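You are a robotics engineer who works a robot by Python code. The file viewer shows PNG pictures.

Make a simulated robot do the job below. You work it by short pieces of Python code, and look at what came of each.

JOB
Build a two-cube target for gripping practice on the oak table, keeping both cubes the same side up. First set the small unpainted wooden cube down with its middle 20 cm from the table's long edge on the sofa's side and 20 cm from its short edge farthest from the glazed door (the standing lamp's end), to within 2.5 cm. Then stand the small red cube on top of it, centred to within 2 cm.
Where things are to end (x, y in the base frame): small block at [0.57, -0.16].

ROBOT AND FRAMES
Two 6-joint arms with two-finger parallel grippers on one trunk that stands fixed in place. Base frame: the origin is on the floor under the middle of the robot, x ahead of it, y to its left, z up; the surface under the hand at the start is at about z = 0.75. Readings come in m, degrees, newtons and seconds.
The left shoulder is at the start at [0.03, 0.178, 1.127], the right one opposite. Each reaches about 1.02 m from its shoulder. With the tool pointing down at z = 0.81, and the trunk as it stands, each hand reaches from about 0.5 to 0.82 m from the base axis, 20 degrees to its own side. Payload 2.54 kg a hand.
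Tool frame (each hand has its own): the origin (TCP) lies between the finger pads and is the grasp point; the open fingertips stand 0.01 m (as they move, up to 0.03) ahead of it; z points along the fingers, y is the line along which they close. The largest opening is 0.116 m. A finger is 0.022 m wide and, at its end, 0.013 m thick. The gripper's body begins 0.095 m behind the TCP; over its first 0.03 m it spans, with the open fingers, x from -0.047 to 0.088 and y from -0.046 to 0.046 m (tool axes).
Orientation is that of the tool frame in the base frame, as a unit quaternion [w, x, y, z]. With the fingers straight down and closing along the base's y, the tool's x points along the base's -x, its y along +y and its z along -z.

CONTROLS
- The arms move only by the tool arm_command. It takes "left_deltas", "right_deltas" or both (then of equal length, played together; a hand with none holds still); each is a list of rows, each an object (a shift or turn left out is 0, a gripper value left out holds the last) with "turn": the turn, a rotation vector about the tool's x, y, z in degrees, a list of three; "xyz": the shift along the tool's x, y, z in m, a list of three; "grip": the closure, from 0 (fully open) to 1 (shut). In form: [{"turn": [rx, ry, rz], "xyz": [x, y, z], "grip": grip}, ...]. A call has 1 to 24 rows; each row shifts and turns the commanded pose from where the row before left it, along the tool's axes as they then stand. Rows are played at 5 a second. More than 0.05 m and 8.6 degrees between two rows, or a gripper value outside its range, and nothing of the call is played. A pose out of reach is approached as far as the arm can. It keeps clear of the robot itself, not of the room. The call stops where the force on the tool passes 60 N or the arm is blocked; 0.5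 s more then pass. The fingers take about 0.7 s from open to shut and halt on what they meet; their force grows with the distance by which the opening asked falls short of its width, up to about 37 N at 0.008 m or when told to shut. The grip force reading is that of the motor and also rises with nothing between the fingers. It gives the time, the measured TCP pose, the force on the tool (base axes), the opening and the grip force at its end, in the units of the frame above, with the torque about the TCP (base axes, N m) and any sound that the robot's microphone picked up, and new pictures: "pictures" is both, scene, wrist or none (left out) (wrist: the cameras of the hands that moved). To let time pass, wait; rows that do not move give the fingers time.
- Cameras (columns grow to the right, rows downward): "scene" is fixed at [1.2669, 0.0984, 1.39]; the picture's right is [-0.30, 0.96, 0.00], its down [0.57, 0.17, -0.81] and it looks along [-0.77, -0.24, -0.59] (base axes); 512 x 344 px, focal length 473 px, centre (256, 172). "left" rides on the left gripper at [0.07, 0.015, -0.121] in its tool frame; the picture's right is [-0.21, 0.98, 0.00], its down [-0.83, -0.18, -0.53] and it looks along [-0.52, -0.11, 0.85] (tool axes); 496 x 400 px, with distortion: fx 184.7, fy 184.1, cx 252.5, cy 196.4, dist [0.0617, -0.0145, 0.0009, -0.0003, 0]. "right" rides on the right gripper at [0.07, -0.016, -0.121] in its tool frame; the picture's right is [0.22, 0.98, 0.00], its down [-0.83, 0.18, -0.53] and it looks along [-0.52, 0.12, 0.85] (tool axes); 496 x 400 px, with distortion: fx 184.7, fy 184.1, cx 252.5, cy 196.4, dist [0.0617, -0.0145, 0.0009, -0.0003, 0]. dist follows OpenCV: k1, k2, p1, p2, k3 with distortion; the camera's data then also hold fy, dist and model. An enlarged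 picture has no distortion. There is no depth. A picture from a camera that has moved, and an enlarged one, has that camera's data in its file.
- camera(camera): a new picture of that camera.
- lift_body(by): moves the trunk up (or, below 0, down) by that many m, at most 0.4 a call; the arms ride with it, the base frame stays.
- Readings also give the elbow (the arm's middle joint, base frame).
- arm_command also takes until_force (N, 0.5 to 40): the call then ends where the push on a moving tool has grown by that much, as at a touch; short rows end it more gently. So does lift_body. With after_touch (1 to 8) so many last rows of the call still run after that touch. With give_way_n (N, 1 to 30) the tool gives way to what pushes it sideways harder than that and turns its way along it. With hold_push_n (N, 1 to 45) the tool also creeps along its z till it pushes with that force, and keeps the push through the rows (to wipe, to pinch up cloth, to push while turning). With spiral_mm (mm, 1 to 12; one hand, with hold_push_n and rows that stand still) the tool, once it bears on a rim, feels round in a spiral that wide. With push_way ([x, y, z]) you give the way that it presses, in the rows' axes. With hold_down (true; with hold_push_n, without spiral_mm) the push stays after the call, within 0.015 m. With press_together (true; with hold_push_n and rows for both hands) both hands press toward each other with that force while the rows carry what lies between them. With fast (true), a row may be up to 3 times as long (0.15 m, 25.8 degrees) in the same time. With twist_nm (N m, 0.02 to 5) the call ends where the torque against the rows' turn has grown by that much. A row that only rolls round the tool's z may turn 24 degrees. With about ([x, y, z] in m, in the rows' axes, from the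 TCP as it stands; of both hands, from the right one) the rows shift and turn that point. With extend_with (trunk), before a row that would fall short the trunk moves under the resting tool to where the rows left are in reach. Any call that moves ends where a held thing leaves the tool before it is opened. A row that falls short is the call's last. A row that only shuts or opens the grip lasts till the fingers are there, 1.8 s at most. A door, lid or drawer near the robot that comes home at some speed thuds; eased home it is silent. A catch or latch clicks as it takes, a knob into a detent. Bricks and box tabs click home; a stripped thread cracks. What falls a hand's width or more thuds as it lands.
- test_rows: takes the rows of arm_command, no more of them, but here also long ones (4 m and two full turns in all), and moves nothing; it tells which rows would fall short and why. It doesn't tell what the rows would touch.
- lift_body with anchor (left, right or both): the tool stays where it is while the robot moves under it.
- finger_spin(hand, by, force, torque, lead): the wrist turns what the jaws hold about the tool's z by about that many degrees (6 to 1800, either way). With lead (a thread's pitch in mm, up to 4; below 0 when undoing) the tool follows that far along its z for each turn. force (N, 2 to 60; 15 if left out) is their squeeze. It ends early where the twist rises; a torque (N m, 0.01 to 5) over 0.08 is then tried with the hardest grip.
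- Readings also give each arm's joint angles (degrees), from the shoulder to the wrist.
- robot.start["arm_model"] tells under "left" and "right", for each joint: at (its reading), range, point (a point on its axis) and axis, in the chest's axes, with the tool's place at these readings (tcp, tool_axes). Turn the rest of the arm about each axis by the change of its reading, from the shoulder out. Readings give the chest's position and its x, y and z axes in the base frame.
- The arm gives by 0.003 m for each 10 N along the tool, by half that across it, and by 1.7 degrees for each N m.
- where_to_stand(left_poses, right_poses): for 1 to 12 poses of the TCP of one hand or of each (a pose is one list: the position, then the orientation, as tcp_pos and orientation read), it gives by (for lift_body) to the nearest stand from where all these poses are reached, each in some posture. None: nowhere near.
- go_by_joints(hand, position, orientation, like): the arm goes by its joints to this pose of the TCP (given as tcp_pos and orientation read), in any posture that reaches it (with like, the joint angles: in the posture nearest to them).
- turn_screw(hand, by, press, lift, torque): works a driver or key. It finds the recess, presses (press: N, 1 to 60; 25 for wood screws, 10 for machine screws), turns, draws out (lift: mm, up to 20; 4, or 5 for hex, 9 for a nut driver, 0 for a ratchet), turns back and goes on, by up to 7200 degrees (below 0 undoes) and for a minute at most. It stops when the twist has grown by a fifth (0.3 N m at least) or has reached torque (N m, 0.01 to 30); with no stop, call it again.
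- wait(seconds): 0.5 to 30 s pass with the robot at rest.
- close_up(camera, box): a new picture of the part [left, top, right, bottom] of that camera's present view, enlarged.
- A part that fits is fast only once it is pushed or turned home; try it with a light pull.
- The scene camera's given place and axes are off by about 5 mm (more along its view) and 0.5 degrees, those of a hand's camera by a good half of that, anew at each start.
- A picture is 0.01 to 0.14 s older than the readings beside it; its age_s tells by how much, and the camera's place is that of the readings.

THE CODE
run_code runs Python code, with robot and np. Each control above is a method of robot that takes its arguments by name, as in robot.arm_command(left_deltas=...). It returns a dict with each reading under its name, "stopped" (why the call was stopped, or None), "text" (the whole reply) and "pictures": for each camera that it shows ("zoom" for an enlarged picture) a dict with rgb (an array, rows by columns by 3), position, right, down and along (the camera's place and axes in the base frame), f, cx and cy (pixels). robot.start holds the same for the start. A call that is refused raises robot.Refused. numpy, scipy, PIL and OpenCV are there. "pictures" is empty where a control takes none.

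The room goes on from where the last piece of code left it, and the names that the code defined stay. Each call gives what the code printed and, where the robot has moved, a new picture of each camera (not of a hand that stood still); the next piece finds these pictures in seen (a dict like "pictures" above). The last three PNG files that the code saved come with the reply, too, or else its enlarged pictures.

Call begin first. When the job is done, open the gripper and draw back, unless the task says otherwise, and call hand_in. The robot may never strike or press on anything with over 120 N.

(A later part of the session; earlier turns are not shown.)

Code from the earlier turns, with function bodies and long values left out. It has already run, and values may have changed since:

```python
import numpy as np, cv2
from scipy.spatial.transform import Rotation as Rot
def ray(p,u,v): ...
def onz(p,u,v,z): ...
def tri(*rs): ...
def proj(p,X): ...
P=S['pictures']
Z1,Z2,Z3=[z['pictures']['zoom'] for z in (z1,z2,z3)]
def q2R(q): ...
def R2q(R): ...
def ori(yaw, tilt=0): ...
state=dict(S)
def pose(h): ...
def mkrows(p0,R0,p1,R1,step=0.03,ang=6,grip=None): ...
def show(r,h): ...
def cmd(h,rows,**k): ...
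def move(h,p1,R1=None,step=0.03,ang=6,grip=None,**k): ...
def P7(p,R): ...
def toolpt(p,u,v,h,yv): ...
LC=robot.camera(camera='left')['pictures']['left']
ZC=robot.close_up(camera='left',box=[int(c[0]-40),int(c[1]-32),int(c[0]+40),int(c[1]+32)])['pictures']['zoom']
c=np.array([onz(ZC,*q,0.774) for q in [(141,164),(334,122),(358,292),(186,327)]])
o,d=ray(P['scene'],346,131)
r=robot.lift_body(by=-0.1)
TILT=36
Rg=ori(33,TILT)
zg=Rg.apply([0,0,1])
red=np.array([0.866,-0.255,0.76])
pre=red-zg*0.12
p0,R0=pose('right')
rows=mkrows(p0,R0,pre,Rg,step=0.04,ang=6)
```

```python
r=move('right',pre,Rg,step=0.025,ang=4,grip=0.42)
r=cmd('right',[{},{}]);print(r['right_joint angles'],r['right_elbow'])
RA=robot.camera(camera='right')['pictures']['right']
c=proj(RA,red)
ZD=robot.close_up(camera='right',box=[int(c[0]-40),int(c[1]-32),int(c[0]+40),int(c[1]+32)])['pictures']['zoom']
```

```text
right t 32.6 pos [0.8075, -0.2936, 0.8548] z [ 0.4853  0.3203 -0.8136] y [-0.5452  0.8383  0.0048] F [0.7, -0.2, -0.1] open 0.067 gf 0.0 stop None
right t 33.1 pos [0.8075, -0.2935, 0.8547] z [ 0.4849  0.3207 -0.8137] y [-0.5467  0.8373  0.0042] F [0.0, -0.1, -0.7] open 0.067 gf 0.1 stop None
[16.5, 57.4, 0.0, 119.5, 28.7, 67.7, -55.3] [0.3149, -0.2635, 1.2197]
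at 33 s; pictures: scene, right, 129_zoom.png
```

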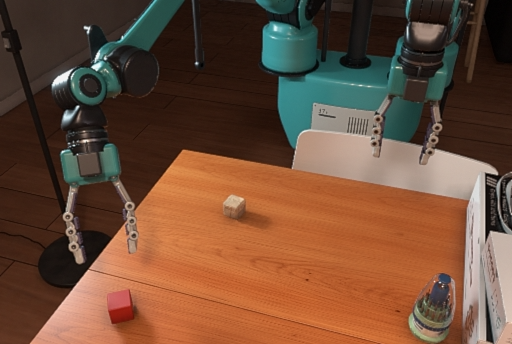

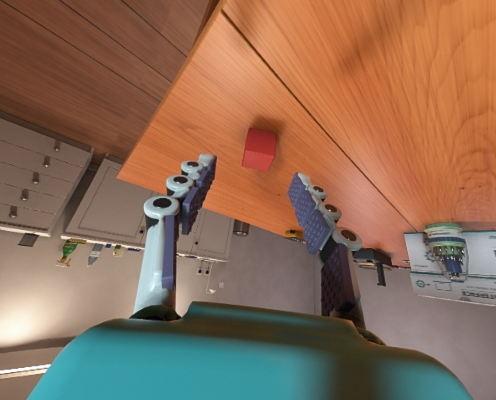

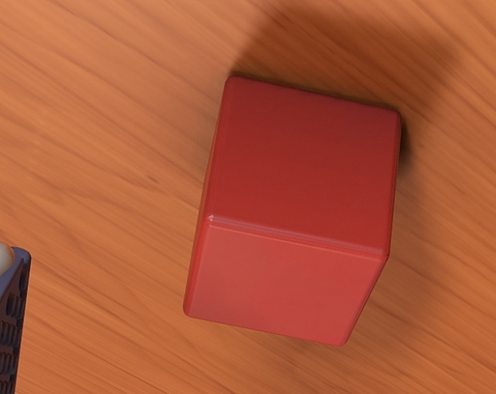

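```python
a=[(204,217),(390,255),(345,348),(183,315)];b=[(167,93),(322,61),(332,177),(174,209)]
T=[tri(ray(ZD,*u),ray(Z2,*v)) for u,v in zip(a,b)]
for t in T:print(t)
print(np.mean([t[0] for t in T],0))
for z in (0.772,0.776,0.78):
    c=np.array([onz(ZD,*q,z) for q in a]);print(z,c.mean(0),[round(np.linalg.norm(c[i]-c[i-1]),4) for i in range(4)],[round(np.degrees(np.arctan2(*(c[i]-c[i-1])[1::-1])),1) for i in range(4)],c[:2])
for z in (0.738,0.742,0.746):print([onz(ZD,*q,z) for q in [(227,73),(401,111)]])
ZF=robot.close_up(camera='right',box=[170,120,340,256])['pictures']['zoom']
```

```text
(array([ 0.8586, -0.2756,  0.7804]), [np.float64(0.003918531190116112), np.float64(0.003918531190116101)])
(array([ 0.8384, -0.2459,  0.7804]), [np.float64(0.0042991829257755096), np.float64(0.004299182925775739)])
(array([ 0.8682, -0.2263,  0.781 ]), [np.float64(0.004395507883530269), np.float64(0.004395507883530235)])
(array([ 0.8877, -0.2561,  0.7811]), [np.float64(0.003724643035162694), np.float64(0.003724643035162703)])
[ 0.8632 -0.251   0.7807]
0.772 [ 0.8707 -0.2393  0.772 ] [np.float64(0.0383), np.float64(0.0386), np.float64(0.039), np.float64(0.0388)] [np.float64(-146.4), np.float64(123.6), np.float64(33.8), np.float64(-57.4)] [[ 0.8653 -0.2661  0.772 ]
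 [ 0.8439 -0.2339  0.772 ]]
0.776 [ 0.866  -0.2432  0.776 ] [np.float64(0.0372), np.float64(0.0375), np.float64(0.0379), np.float64(0.0377)] [np.float64(-146.4), np.float64(123.6), np.float64(33.8), np.float64(-57.4)] [[ 0.8608 -0.2692  0.776 ]
 [ 0.84   -0.238   0.776 ]]
0.78 [ 0.8614 -0.2471  0.78  ] [np.float64(0.0361), np.float64(0.0364), np.float64(0.0367), np.float64(0.0366)] [np.float64(-146.4), np.float64(123.6), np.float64(33.8), np.float64(-57.4)] [[ 0.8563 -0.2724  0.78  ]
 [ 0.8361 -0.2421  0.78  ]]
[array([ 0.8624, -0.2684,  0.738 ]), array([ 0.8416, -0.237 ,  0.738 ])]
[array([ 0.8589, -0.2709,  0.742 ]), array([ 0.8385, -0.2402,  0.742 ])]
[array([ 0.8553, -0.2734,  0.746 ]), array([ 0.8354, -0.2434,  0.746 ])]
at 33 s; pictures: 131_zoom.png
```

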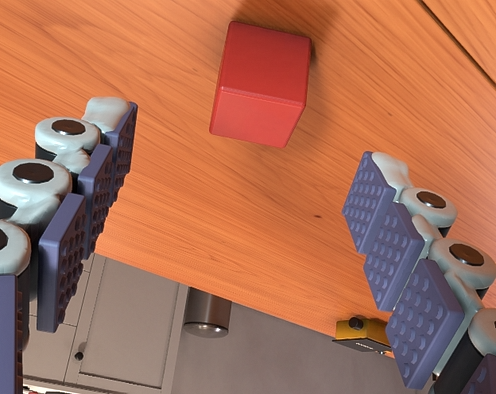

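```python
print(toolpt(ZF,137,101,'right',-0.0335),toolpt(ZF,131,170,'right',-0.0335),toolpt(ZF,366,151,'right',0.0335),toolpt(ZF,342,210,'right',0.0335))
red=np.array([0.862,-0.249,0.763])
Rg=ori(33.5,TILT);zg=Rg.apply([0,0,1])
r=move('right',red-zg*0.07,Rg,step=0.012)
r=cmd('right',[{},{}])
ZF=robot.close_up(camera='right',box=[180,125,330,245])['pictures']['zoom']
ZS=robot.close_up(camera='scene',box=[50,230,190,340])['pictures']['zoom']
```

```text
[ 0.0119 -0.0335  0.0304] [-0.014  -0.0335  0.0361] [0.0153 0.0335 0.0199] [-0.006   0.0335  0.0216]
right t 34.4 pos [0.8292, -0.2725, 0.8181] z [ 0.4964  0.3221 -0.8061] y [-0.5506  0.8347 -0.0055] F [0.3, 0.5, -1.3] open 0.067 gf 0.1 stop None
right t 35.4 pos [0.8291, -0.2726, 0.8181] z [ 0.4975  0.32   -0.8063] y [-0.5486  0.8361 -0.0067] F [0.1, -0.5, -0.7] open 0.067 gf 0.1 stop None
at 35 s; pictures: scene, right, 134_zoom.png, 135_zoom.png
```

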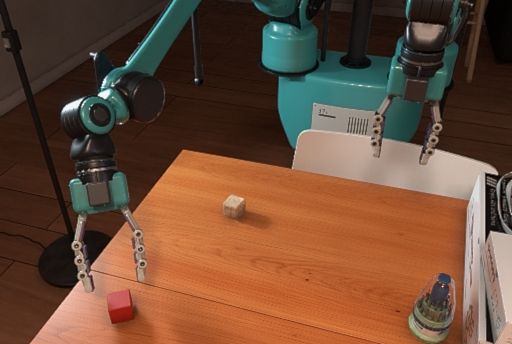

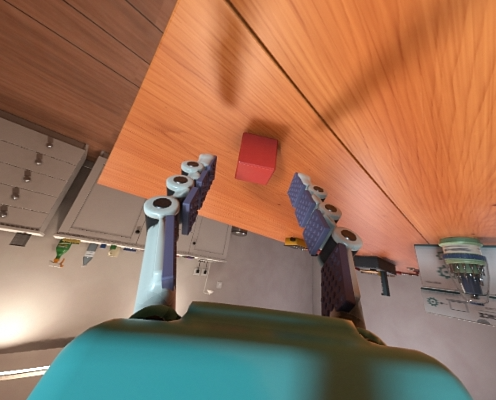

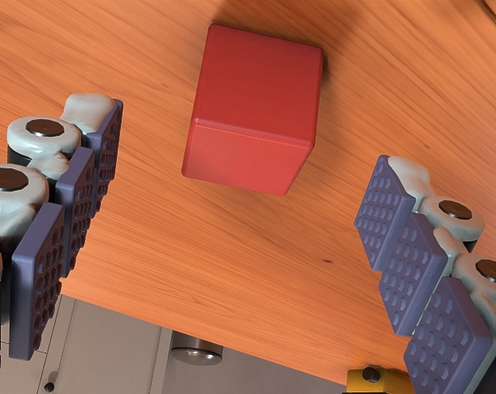

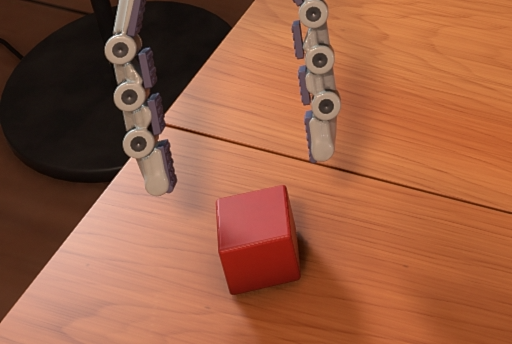

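```python
def toolz(p,u,v,h,zv):
    o,d=ray(p,u,v);p0,R0=pose(h)
    o=R0.inv().apply(o-p0);d=R0.inv().apply(d)
    return o+d*(zv-o[2])/d[2]
tips=np.array([toolz(ZF,*q,'right',0.028) for q in [(124,100),(115,172),(382,154),(355,220)]]);print(tips,tips.mean(0))
a2=[(192,119),(315,144),(286,197),(181,176)]
for z in (0.778,0.781,0.784):
    c=np.array([onz(ZF,*q,z) for q in a2]);p0,R0=pose('right');print(z,c.mean(0),R0.inv().apply(c.mean(0)-[0,0,0.018]-p0),np.linalg.norm(c[0]-c[1]))
for u,v in zip(a,a2):print(tri(ray(ZD,*u),ray(ZF,*v)))
print(tri(ray(ZF,115,172),ray(ZS,170,193)),p0+R0.apply([-0.011,-0.0335,0.028]))
```

```text
[[ 0.011  -0.0323  0.028 ]
 [-0.0097 -0.0323  0.028 ]
 [ 0.0108  0.0363  0.028 ]
 [-0.0102  0.0357  0.028 ]] [0.0005 0.0019 0.028 ]
0.778 [ 0.8661 -0.2433  0.778 ] [-0.0036  0.0045  0.0746] 0.037311707329547104
0.781 [ 0.8619 -0.2468  0.781 ] [-0.0009  0.0039  0.069 ] 0.03614083785267848
0.784 [ 0.8577 -0.2504  0.784 ] [0.0017 0.0033 0.0633] 0.03496996837580987
(array([ 0.8477, -0.2783,  0.7876]), [np.float64(0.00013102958585802703), np.float64(0.00013102958585804172)])
(array([ 0.8307, -0.2481,  0.7858]), [np.float64(0.00020139697910276713), np.float64(0.00020139697910247277)])
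(array([ 0.8575, -0.2306,  0.7876]), [np.float64(4.675804286981995e-06), np.float64(4.67580428715087e-06)])
(array([ 0.8748, -0.2604,  0.7886]), [np.float64(0.00011786413307257491), np.float64(0.00011786413307264072)])
(array([ 0.8753, -0.2868,  0.7992]), [np.float64(0.004243877994551433), np.float64(0.004243877994551583)]) [ 0.8688 -0.2867  0.8023]
at 35 s; pictures: none, as the robot has not moved
```

```python
g=np.array([0.862,-0.249,0.769])-zg*0.017;print(g)
r=move('right',g,Rg,step=0.006,until_force=3)
r=cmd('right',[{},{}])
ZF=robot.close_up(camera='right',box=[180,125,330,245])['pictures']['zoom']
ZS=robot.close_up(camera='scene',box=[70,260,180,340])['pictures']['zoom']
```

```text
[ 0.8537 -0.2545  0.7828]
right t 37.8 pos [0.853, -0.2525, 0.7839] z [ 0.4958  0.3239 -0.8058] y [-0.5511  0.8344 -0.0037] F [0.8, 0.9, 0.1] open 0.067 gf 0.0 stop None
right t 38.2 pos [0.8531, -0.2524, 0.784] z [ 0.4958  0.3239 -0.8058] y [-0.5511  0.8344 -0.0037] F [-0.7, 0.8, 0.5] open 0.067 gf 0.1 stop None
at 38 s; pictures: scene, right, 139_zoom.png, 140_zoom.png
```

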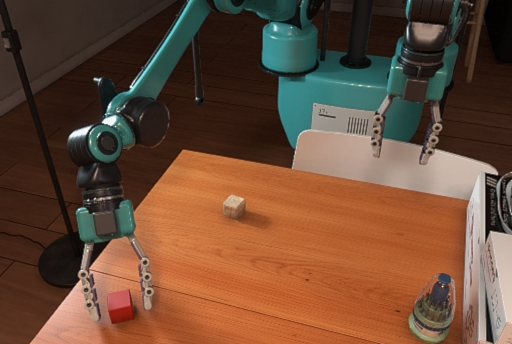

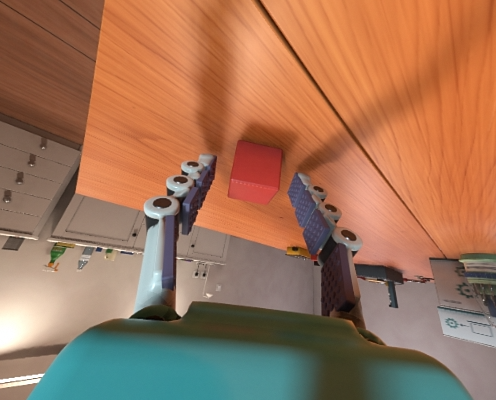

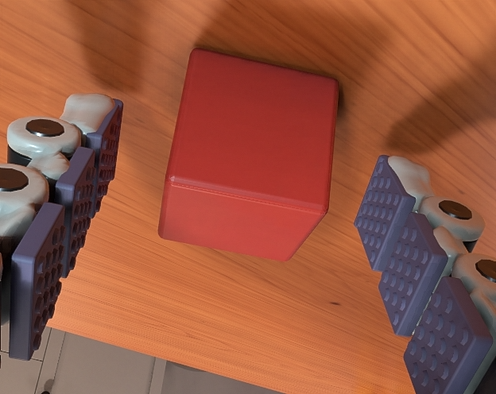

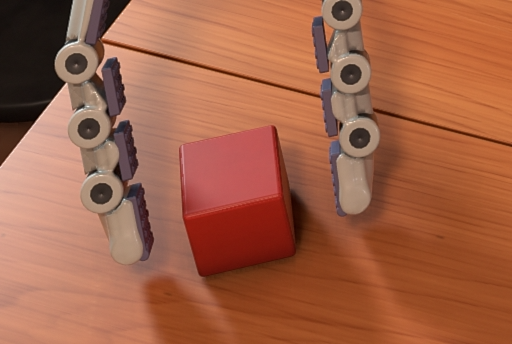

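```python
a3=[(166,178),(330,209),(291,263),(157,236)]
T=np.array([tri(ray(ZD,*u),ray(ZF,*v))[0] for u,v in zip(a,a3)]);print(T,T.mean(0))
print(tri(ray(ZD,227,73),ray(ZF,192,47)),tri(ray(ZD,401,111),ray(ZF,339,79)))
p0,R0=pose('right')
for z in (0.781,0.784):
    c=np.array([onz(ZF,*q,z) for q in a3]);print(z,c.mean(0),R0.inv().apply(c.mean(0)-[0,0,0.0175]-p0),np.linalg.norm(c[0]-c[1]))
r=cmd('right',[{'grip':0.52},{'grip':0.6},{'grip':0.66},{'grip':0.72},{'grip':0.8},{},{}])
ZF=robot.close_up(camera='right',box=[180,125,330,245])['pictures']['zoom']
ZS=robot.close_up(camera='scene',box=[70,260,180,340])['pictures']['zoom']
```

```text
[[ 0.8574 -0.2715  0.779 ]
 [ 0.8365 -0.2411  0.7792]
 [ 0.865  -0.2226  0.781 ]
 [ 0.8871 -0.2519  0.7795]] [ 0.8615 -0.2468  0.7797]
(array([ 0.8591, -0.2705,  0.7417]), [np.float64(0.00017781213650704055), np.float64(0.00017781213650712593)]) (array([ 0.8358, -0.2426,  0.745 ]), [np.float64(0.0003803416707295896), np.float64(0.0003803416707296897)])
0.781 [ 0.8589 -0.2485  0.781 ] [0.0065 0.0002 0.0207] 0.035953000108913724
0.784 [ 0.8534 -0.2531  0.784 ] [ 0.0105 -0.0007  0.014 ] 0.0340574113509745
right t 40.3 pos [0.8536, -0.254, 0.784] z [ 0.4898  0.3301 -0.8069] y [-0.5579  0.8299  0.0009] F [-0.1, 0.1, -0.6] open 0.0356 gf 35.9 stop None
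at 40 s; pictures: scene, right, 143_zoom.png, 144_zoom.png
```

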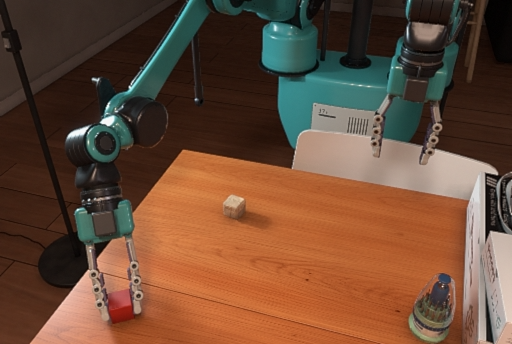

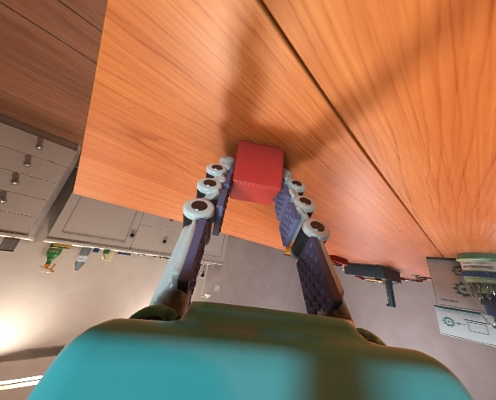

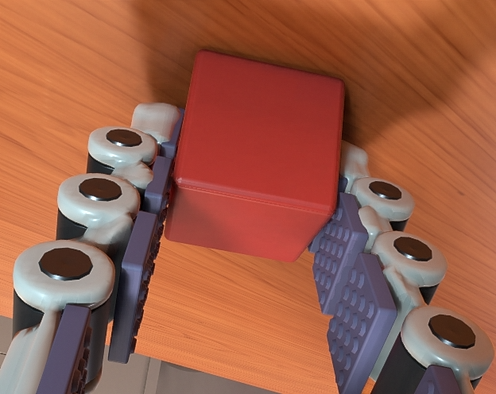

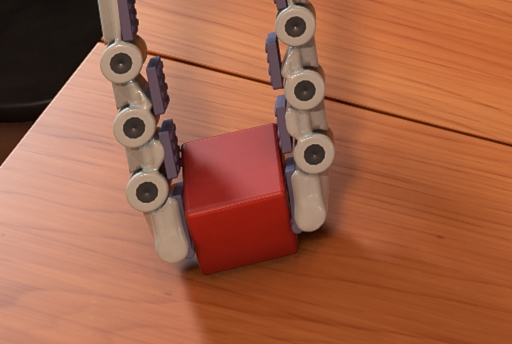

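```python
pg,Rgm=pose('right')
ZG=ZF
cube_t=Rgm.inv().apply(np.array([0.8615,-0.2485,0.7625])-pg);print(cube_t)
r=move('right',pg+[-0.005,0,0.08],Rgm,step=0.012)
wood=np.array([0.5715,-0.1585])
for yaw in (-13.3,0,-30):
    Rp=Rot.from_euler('z',yaw-33.7,degrees=True)*Rgm
    tgt=np.array([*wood,0.7625+0.034])-Rp.apply(cube_t)
    p0,R0=pose('right')
    rows=mkrows(p0,R0,tgt+[0,0,0.05],Rp,step=0.04)+mkrows(tgt+[0,0,0.05],Rp,tgt-[0,0,0.005],Rp,step=0.02)+[{'xyz':[0,0,-0.02]}]*3
    print(yaw,tgt,robot.test_rows(right_deltas=rows)['text'])
ZF=robot.close_up(camera='right',box=[180,125,330,245])['pictures']['zoom']
```

```text
[0.0049 0.0001 0.023 ]
right t 42.2 pos [0.8477, -0.2521, 0.8642] z [ 0.4881  0.328  -0.8088] y [-0.5586  0.8294 -0.0008] F [0.5, -0.1, 0.2] open 0.0356 gf 35.8 stop None
-13.3 [ 0.5621 -0.1565  0.818 ] every row is in reach
0 [ 0.5619 -0.1587  0.818 ] every row is in reach
-30 [ 0.5631 -0.1539  0.818 ] every row is in reach
at 42 s; pictures: scene, right, 150_zoom.png
```

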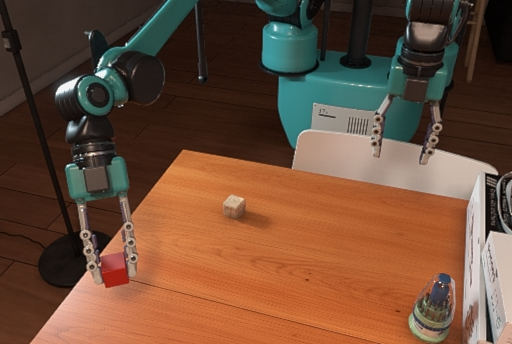

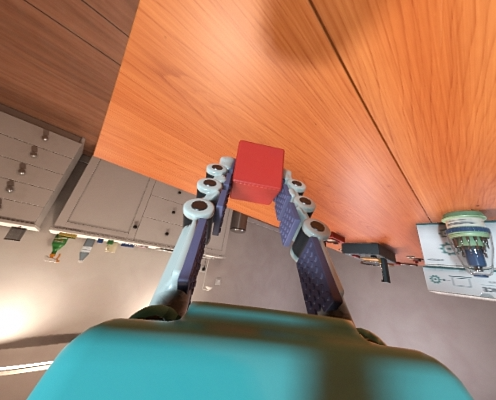

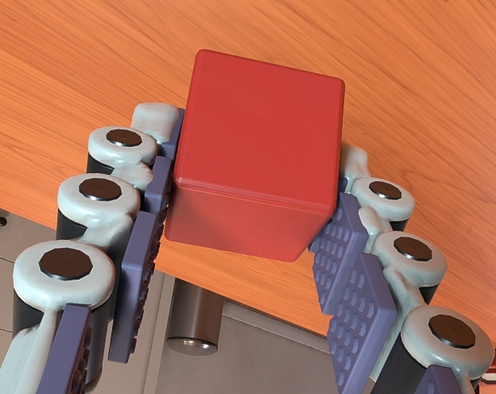

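```python
Rp=Rot.from_euler('z',-13.3-33.7,degrees=True)*Rgm
tgt=np.array([*wood,0.7625+0.034])-Rp.apply(cube_t)
r=move('right',tgt+[0,0,0.045],Rp,step=0.02,ang=3.5)
r=cmd('right',[{},{}]);print(r['right_joint angles'],r['right_elbow'],r['chest position'])
ZF=robot.close_up(camera='right',box=[180,70,340,210])['pictures']['zoom']
ZS=robot.close_up(camera='scene',box=[185,150,290,230])['pictures']['zoom']
```

```text
right t 45.9 pos [0.5639, -0.1555, 0.864] z [ 0.5754 -0.1372 -0.8063] y [ 0.2287  0.9735 -0.0025] F [-0.2, -0.5, -0.2] open 0.0355 gf 36.3 stop None
right t 46.4 pos [0.5639, -0.1556, 0.864] z [ 0.5757 -0.1354 -0.8064] y [ 0.2281  0.9736 -0.0006] F [-0.6, -0.4, -0.5] open 0.0355 gf 35.7 stop None
[-8.1, 23.3, 0.0, 151.9, -15.1, 56.4, 25.9] [0.1664, -0.1595, 1.3518] [0.0035, -0.0004, 1.027]
at 46 s; pictures: scene, right, 154_zoom.png, 155_zoom.png
```

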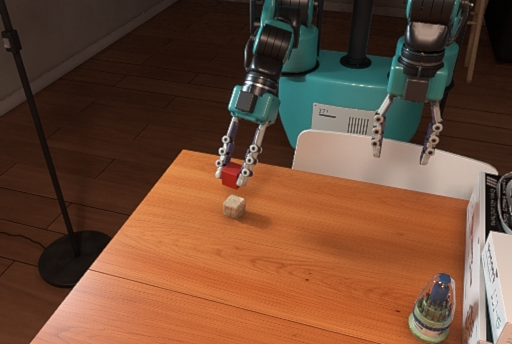

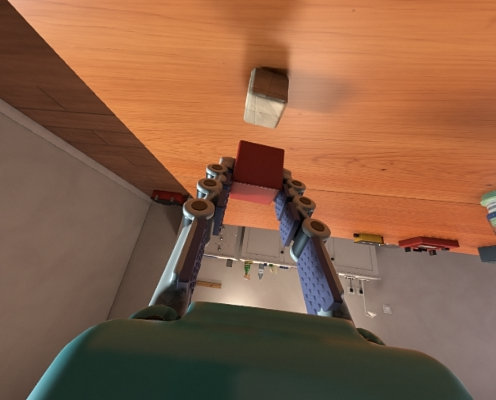

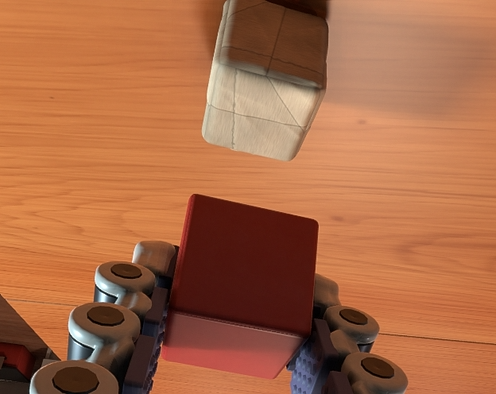

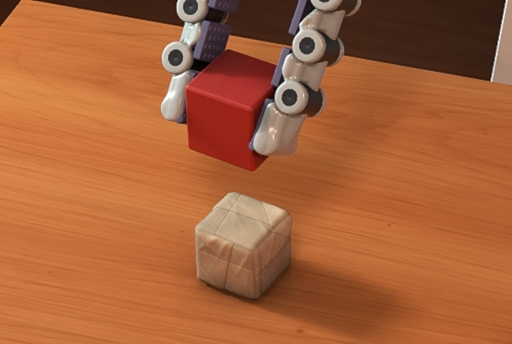

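```python
p0,R0=pose('right');print('red est',p0+R0.apply(cube_t))
for z in (0.775,0.778):
    c=np.array([onz(ZF,*q,z) for q in [(215,58),(326,85),(294,163),(200,140)]]);print('wood hand',c.mean(0),np.linalg.norm(c[0]-c[1]))
    c=np.array([onz(ZS,*q,z) for q in [(231,190),(293,209),(257,246),(194,226)]]);print('wood scene',c.mean(0),np.linalg.norm(c[0]-c[1]))
print(tri(ray(ZF,234,112),ray(ZC,208,234)))
zt=0.7805+0.08
c=np.array([onz(ZS,*q,zt) for q in [(186,85),(251,107),(223,49)]]);print('red scene',(c[1]+c[2])/2,c)
c=np.array([onz(ZF,*q,zt) for q in [(167,310),(311,336),(276,380),(161,359)]]);print('red hand',c.mean(0))
r=move('right',tgt+[0,0,0.012],Rp,step=0.008,until_force=3)
r=cmd('right',[{},{}])
ZF=robot.close_up(camera='right',box=[180,80,340,220])['pictures']['zoom']
ZS=robot.close_up(camera='scene',box=[185,150,290,230])['pictures']['zoom']
ZL=robot.close_up(camera='left',box=[50,130,170,226])['pictures']['zoom']
```

```text
red est [ 0.5733 -0.1577  0.8425]
wood hand [ 0.5725 -0.1573  0.775 ] 0.035746443589406054
wood scene [ 0.5724 -0.1616  0.775 ] 0.03331467410802834
wood hand [ 0.5697 -0.157   0.778 ] 0.03500532865666096
wood scene [ 0.5758 -0.1603  0.778 ] 0.03315216350262343
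(array([ 0.5693, -0.1659,  0.7777]), [np.float64(0.0006570516689200598), np.float64(0.0006570516689199752)])
red scene [ 0.5778 -0.1606  0.8605] [[ 0.5898 -0.1802  0.8605]
 [ 0.5968 -0.1473  0.8605]
 [ 0.5588 -0.1739  0.8605]]
red hand [ 0.5775 -0.1569  0.8605]
right t 48.3 pos [0.5619, -0.1576, 0.8308] z [ 0.5745 -0.1281 -0.8084] y [0.2274 0.9738 0.0073] F [-1.3, 0.1, -0.8] open 0.0355 gf 35.6 stop None
right t 48.7 pos [0.562, -0.1575, 0.8305] z [ 0.5745 -0.1281 -0.8084] y [0.2274 0.9738 0.0073] F [0.0, 0.0, 0.2] open 0.0355 gf 35.8 stop None
at 49 s; pictures: scene, right, 159_zoom.png, 160_zoom.png, 161_zoom.png
```

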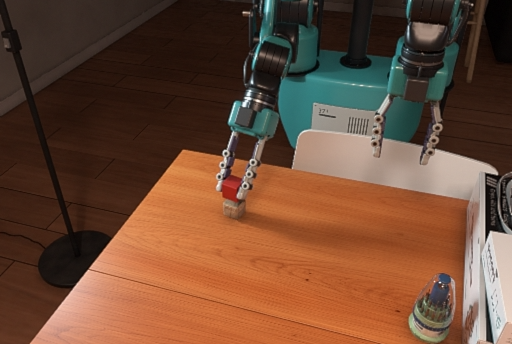

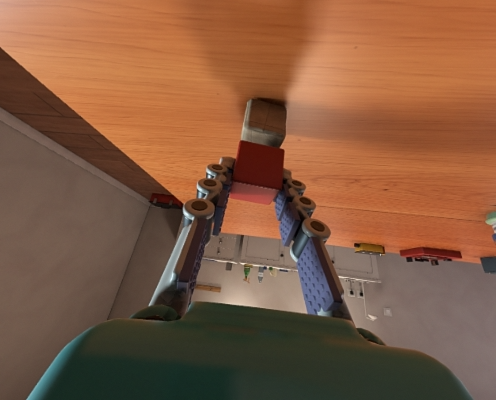

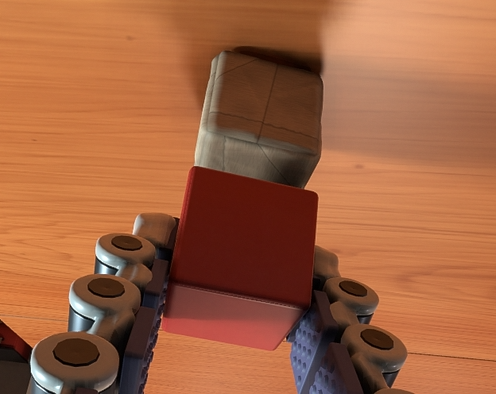

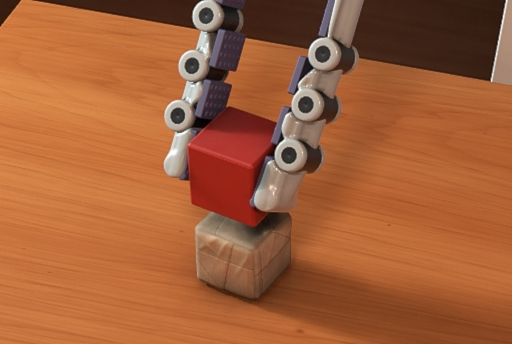

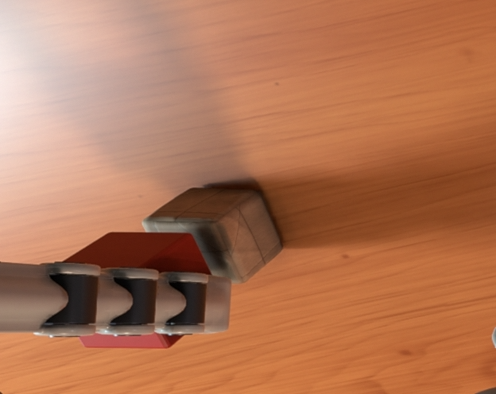

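```python
r=move('right',tgt+[-0.001,0,-0.007],Rp,step=0.0015,until_force=2.5)
r=cmd('right',[{},{},{}]);print(r['right_mean force'])
ZF=robot.close_up(camera='right',box=[180,90,340,230])['pictures']['zoom']
ZS=robot.close_up(camera='scene',box=[195,165,280,230])['pictures']['zoom']
ZL=robot.close_up(camera='left',box=[40,135,150,225])['pictures']['zoom']
```

```text
right t 51.3 pos [0.5614, -0.1578, 0.8189] z [ 0.5749 -0.1397 -0.8062] y [ 0.2311  0.9729 -0.0038] F [0.7, -0.1, -0.8] open 0.0355 gf 36.2 stop stopped in row 10 (right hand): the force on the tool changed by as much as was asked; the commanded pose now lies on the row's line, as far along as the tool got
right t 52.0 pos [0.5614, -0.1578, 0.819] z [ 0.5749 -0.1397 -0.8062] y [ 0.2311  0.9729 -0.0038] F [0.2, 0.7, -0.3] open 0.0355 gf 36.1 stop None
[-0.03, -0.02, -0.46]
at 52 s; pictures: scene, right, 165_zoom.png, 166_zoom.png, 167_zoom.png
```

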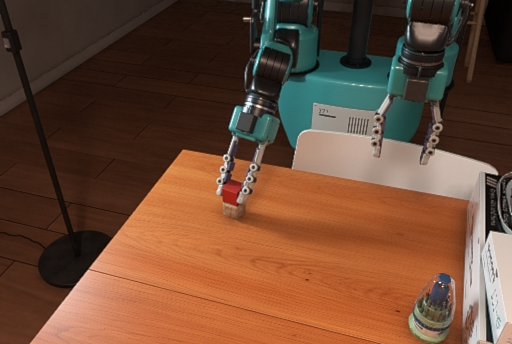

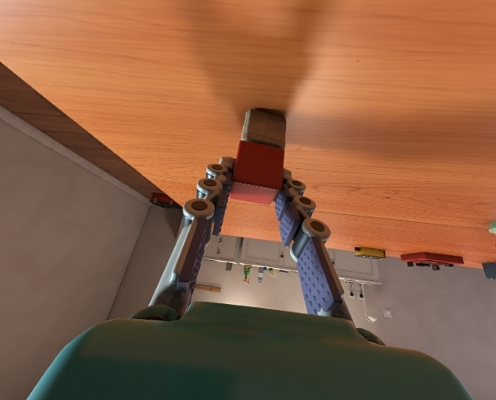

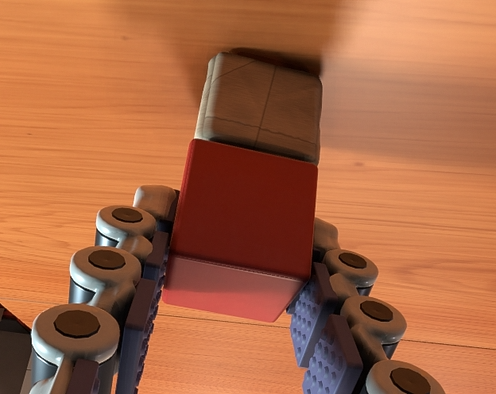

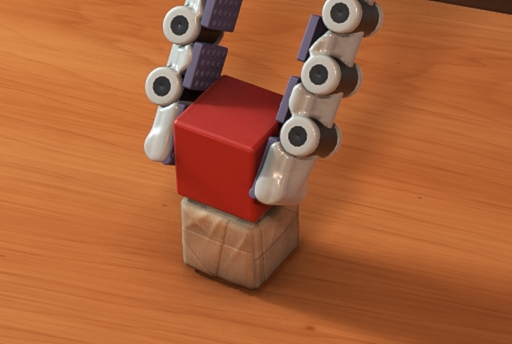

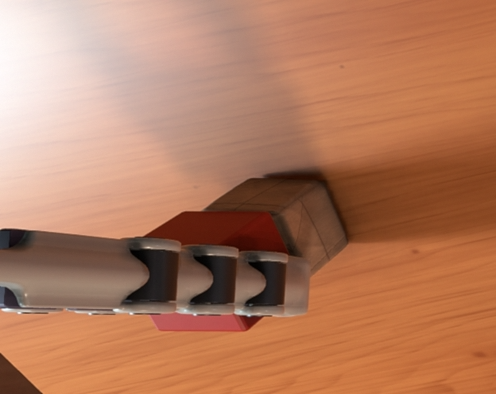

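```python
r=cmd('right',[{'grip':0.73},{'grip':0.69},{'grip':0.65},{'grip':0.58},{'grip':0.5},{'grip':0.4},{},{}])
p0,R0=pose('right')
r=move('right',p0+[-0.015,0.0035,0.075],R0,step=0.01)
ZF=robot.close_up(camera='right',box=[190,40,340,190])['pictures']['zoom']
ZS=robot.close_up(camera='scene',box=[195,165,280,230])['pictures']['zoom']
ZL=robot.close_up(camera='left',box=[40,135,150,225])['pictures']['zoom']
```

```text
right t 54.8 pos [0.5613, -0.1579, 0.8192] z [ 0.5719 -0.1355 -0.809 ] y [ 0.2299  0.9732 -0.0005] F [0.6, -0.2, 0.1] open 0.0698 gf 0.0 stop None
right t 56.9 pos [0.5451, -0.152, 0.8933] z [ 0.5719 -0.1355 -0.809 ] y [ 0.2299  0.9732 -0.0005] F [-0.3, 0.0, -0.3] open 0.0698 gf 0.0 stop None
at 57 s; pictures: scene, right, 171_zoom.png, 172_zoom.png, 173_zoom.png
```

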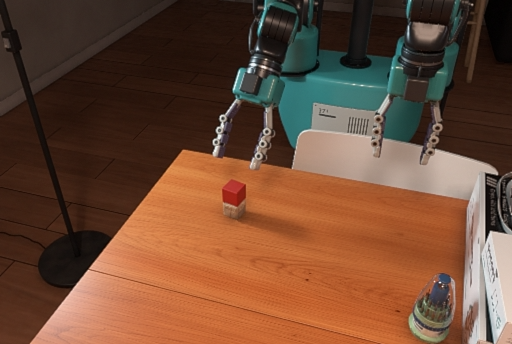

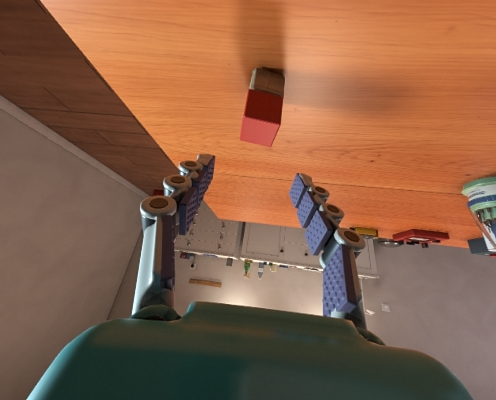

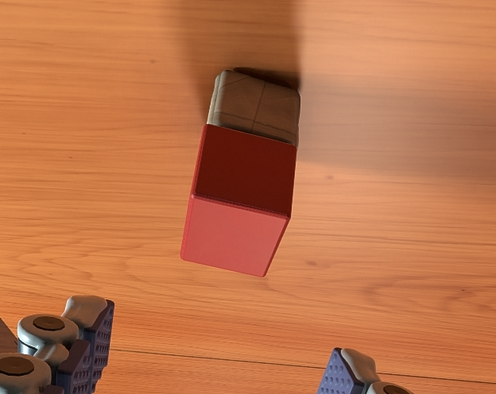

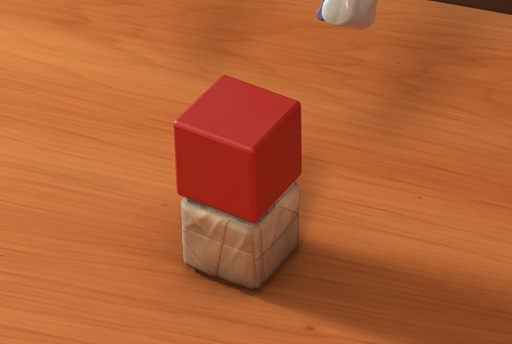

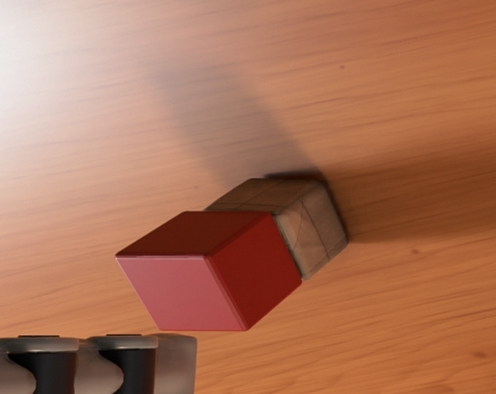

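```python
print('red top',tri(ray(ZF,235,237),ray(ZS,238,112),ray(ZL,183,292)))
r=robot.lift_body(by=0.1);state.update(r)
r=robot.arm_command(left_deltas=[{'grip':0},{}],right_deltas=[{'grip':0},{}]);state.update(r);show(r,'left');show(r,'right')
r=robot.wait(seconds=2)
ZS2=robot.close_up(camera='scene',box=[195,165,280,230])['pictures']['zoom']
print('wood foot',(onz(ZS2,184,267,0.746)+onz(ZS2,299,247,0.746))/2)
```

```text
red top (array([ 0.5712, -0.1594,  0.8114]), [np.float64(0.002527986150424054), np.float64(0.0025820835163753242), np.float64(0.00202377711147771)])
left t 59.9 pos [0.5294, 0.1408, 1.0531] z [ 0.     0.004 -1.   ] y [0.002 1.    0.004] F [0.3, -0.6, 0.3] open 0.1155 gf 0.1 stop None
right t 59.9 pos [0.5461, -0.1527, 0.9936] z [ 0.5688 -0.1365 -0.8111] y [ 0.2287  0.9735 -0.0034] F [0.2, -0.2, -0.5] open 0.1155 gf 0.0 stop None
wood foot [ 0.579  -0.1597  0.746 ]
at 62 s; pictures: scene, right, left, 178_zoom.png
```

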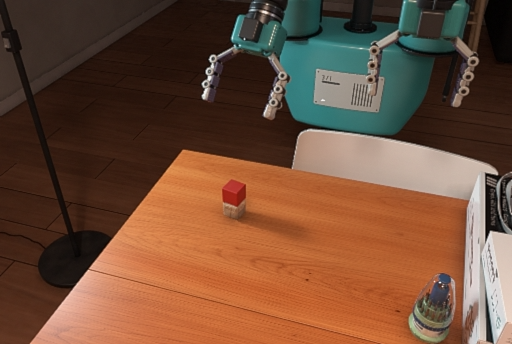

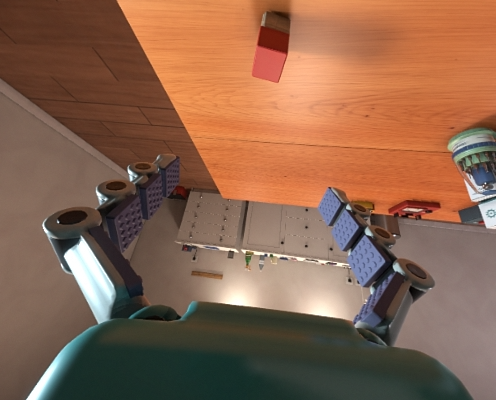

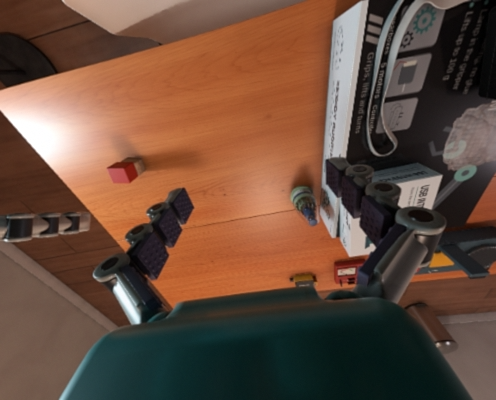

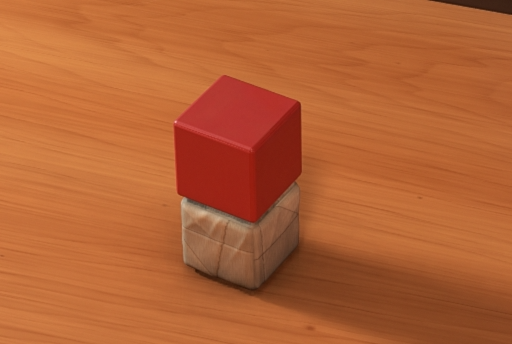

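Request:
hand_in()

```text
Handed in.
```

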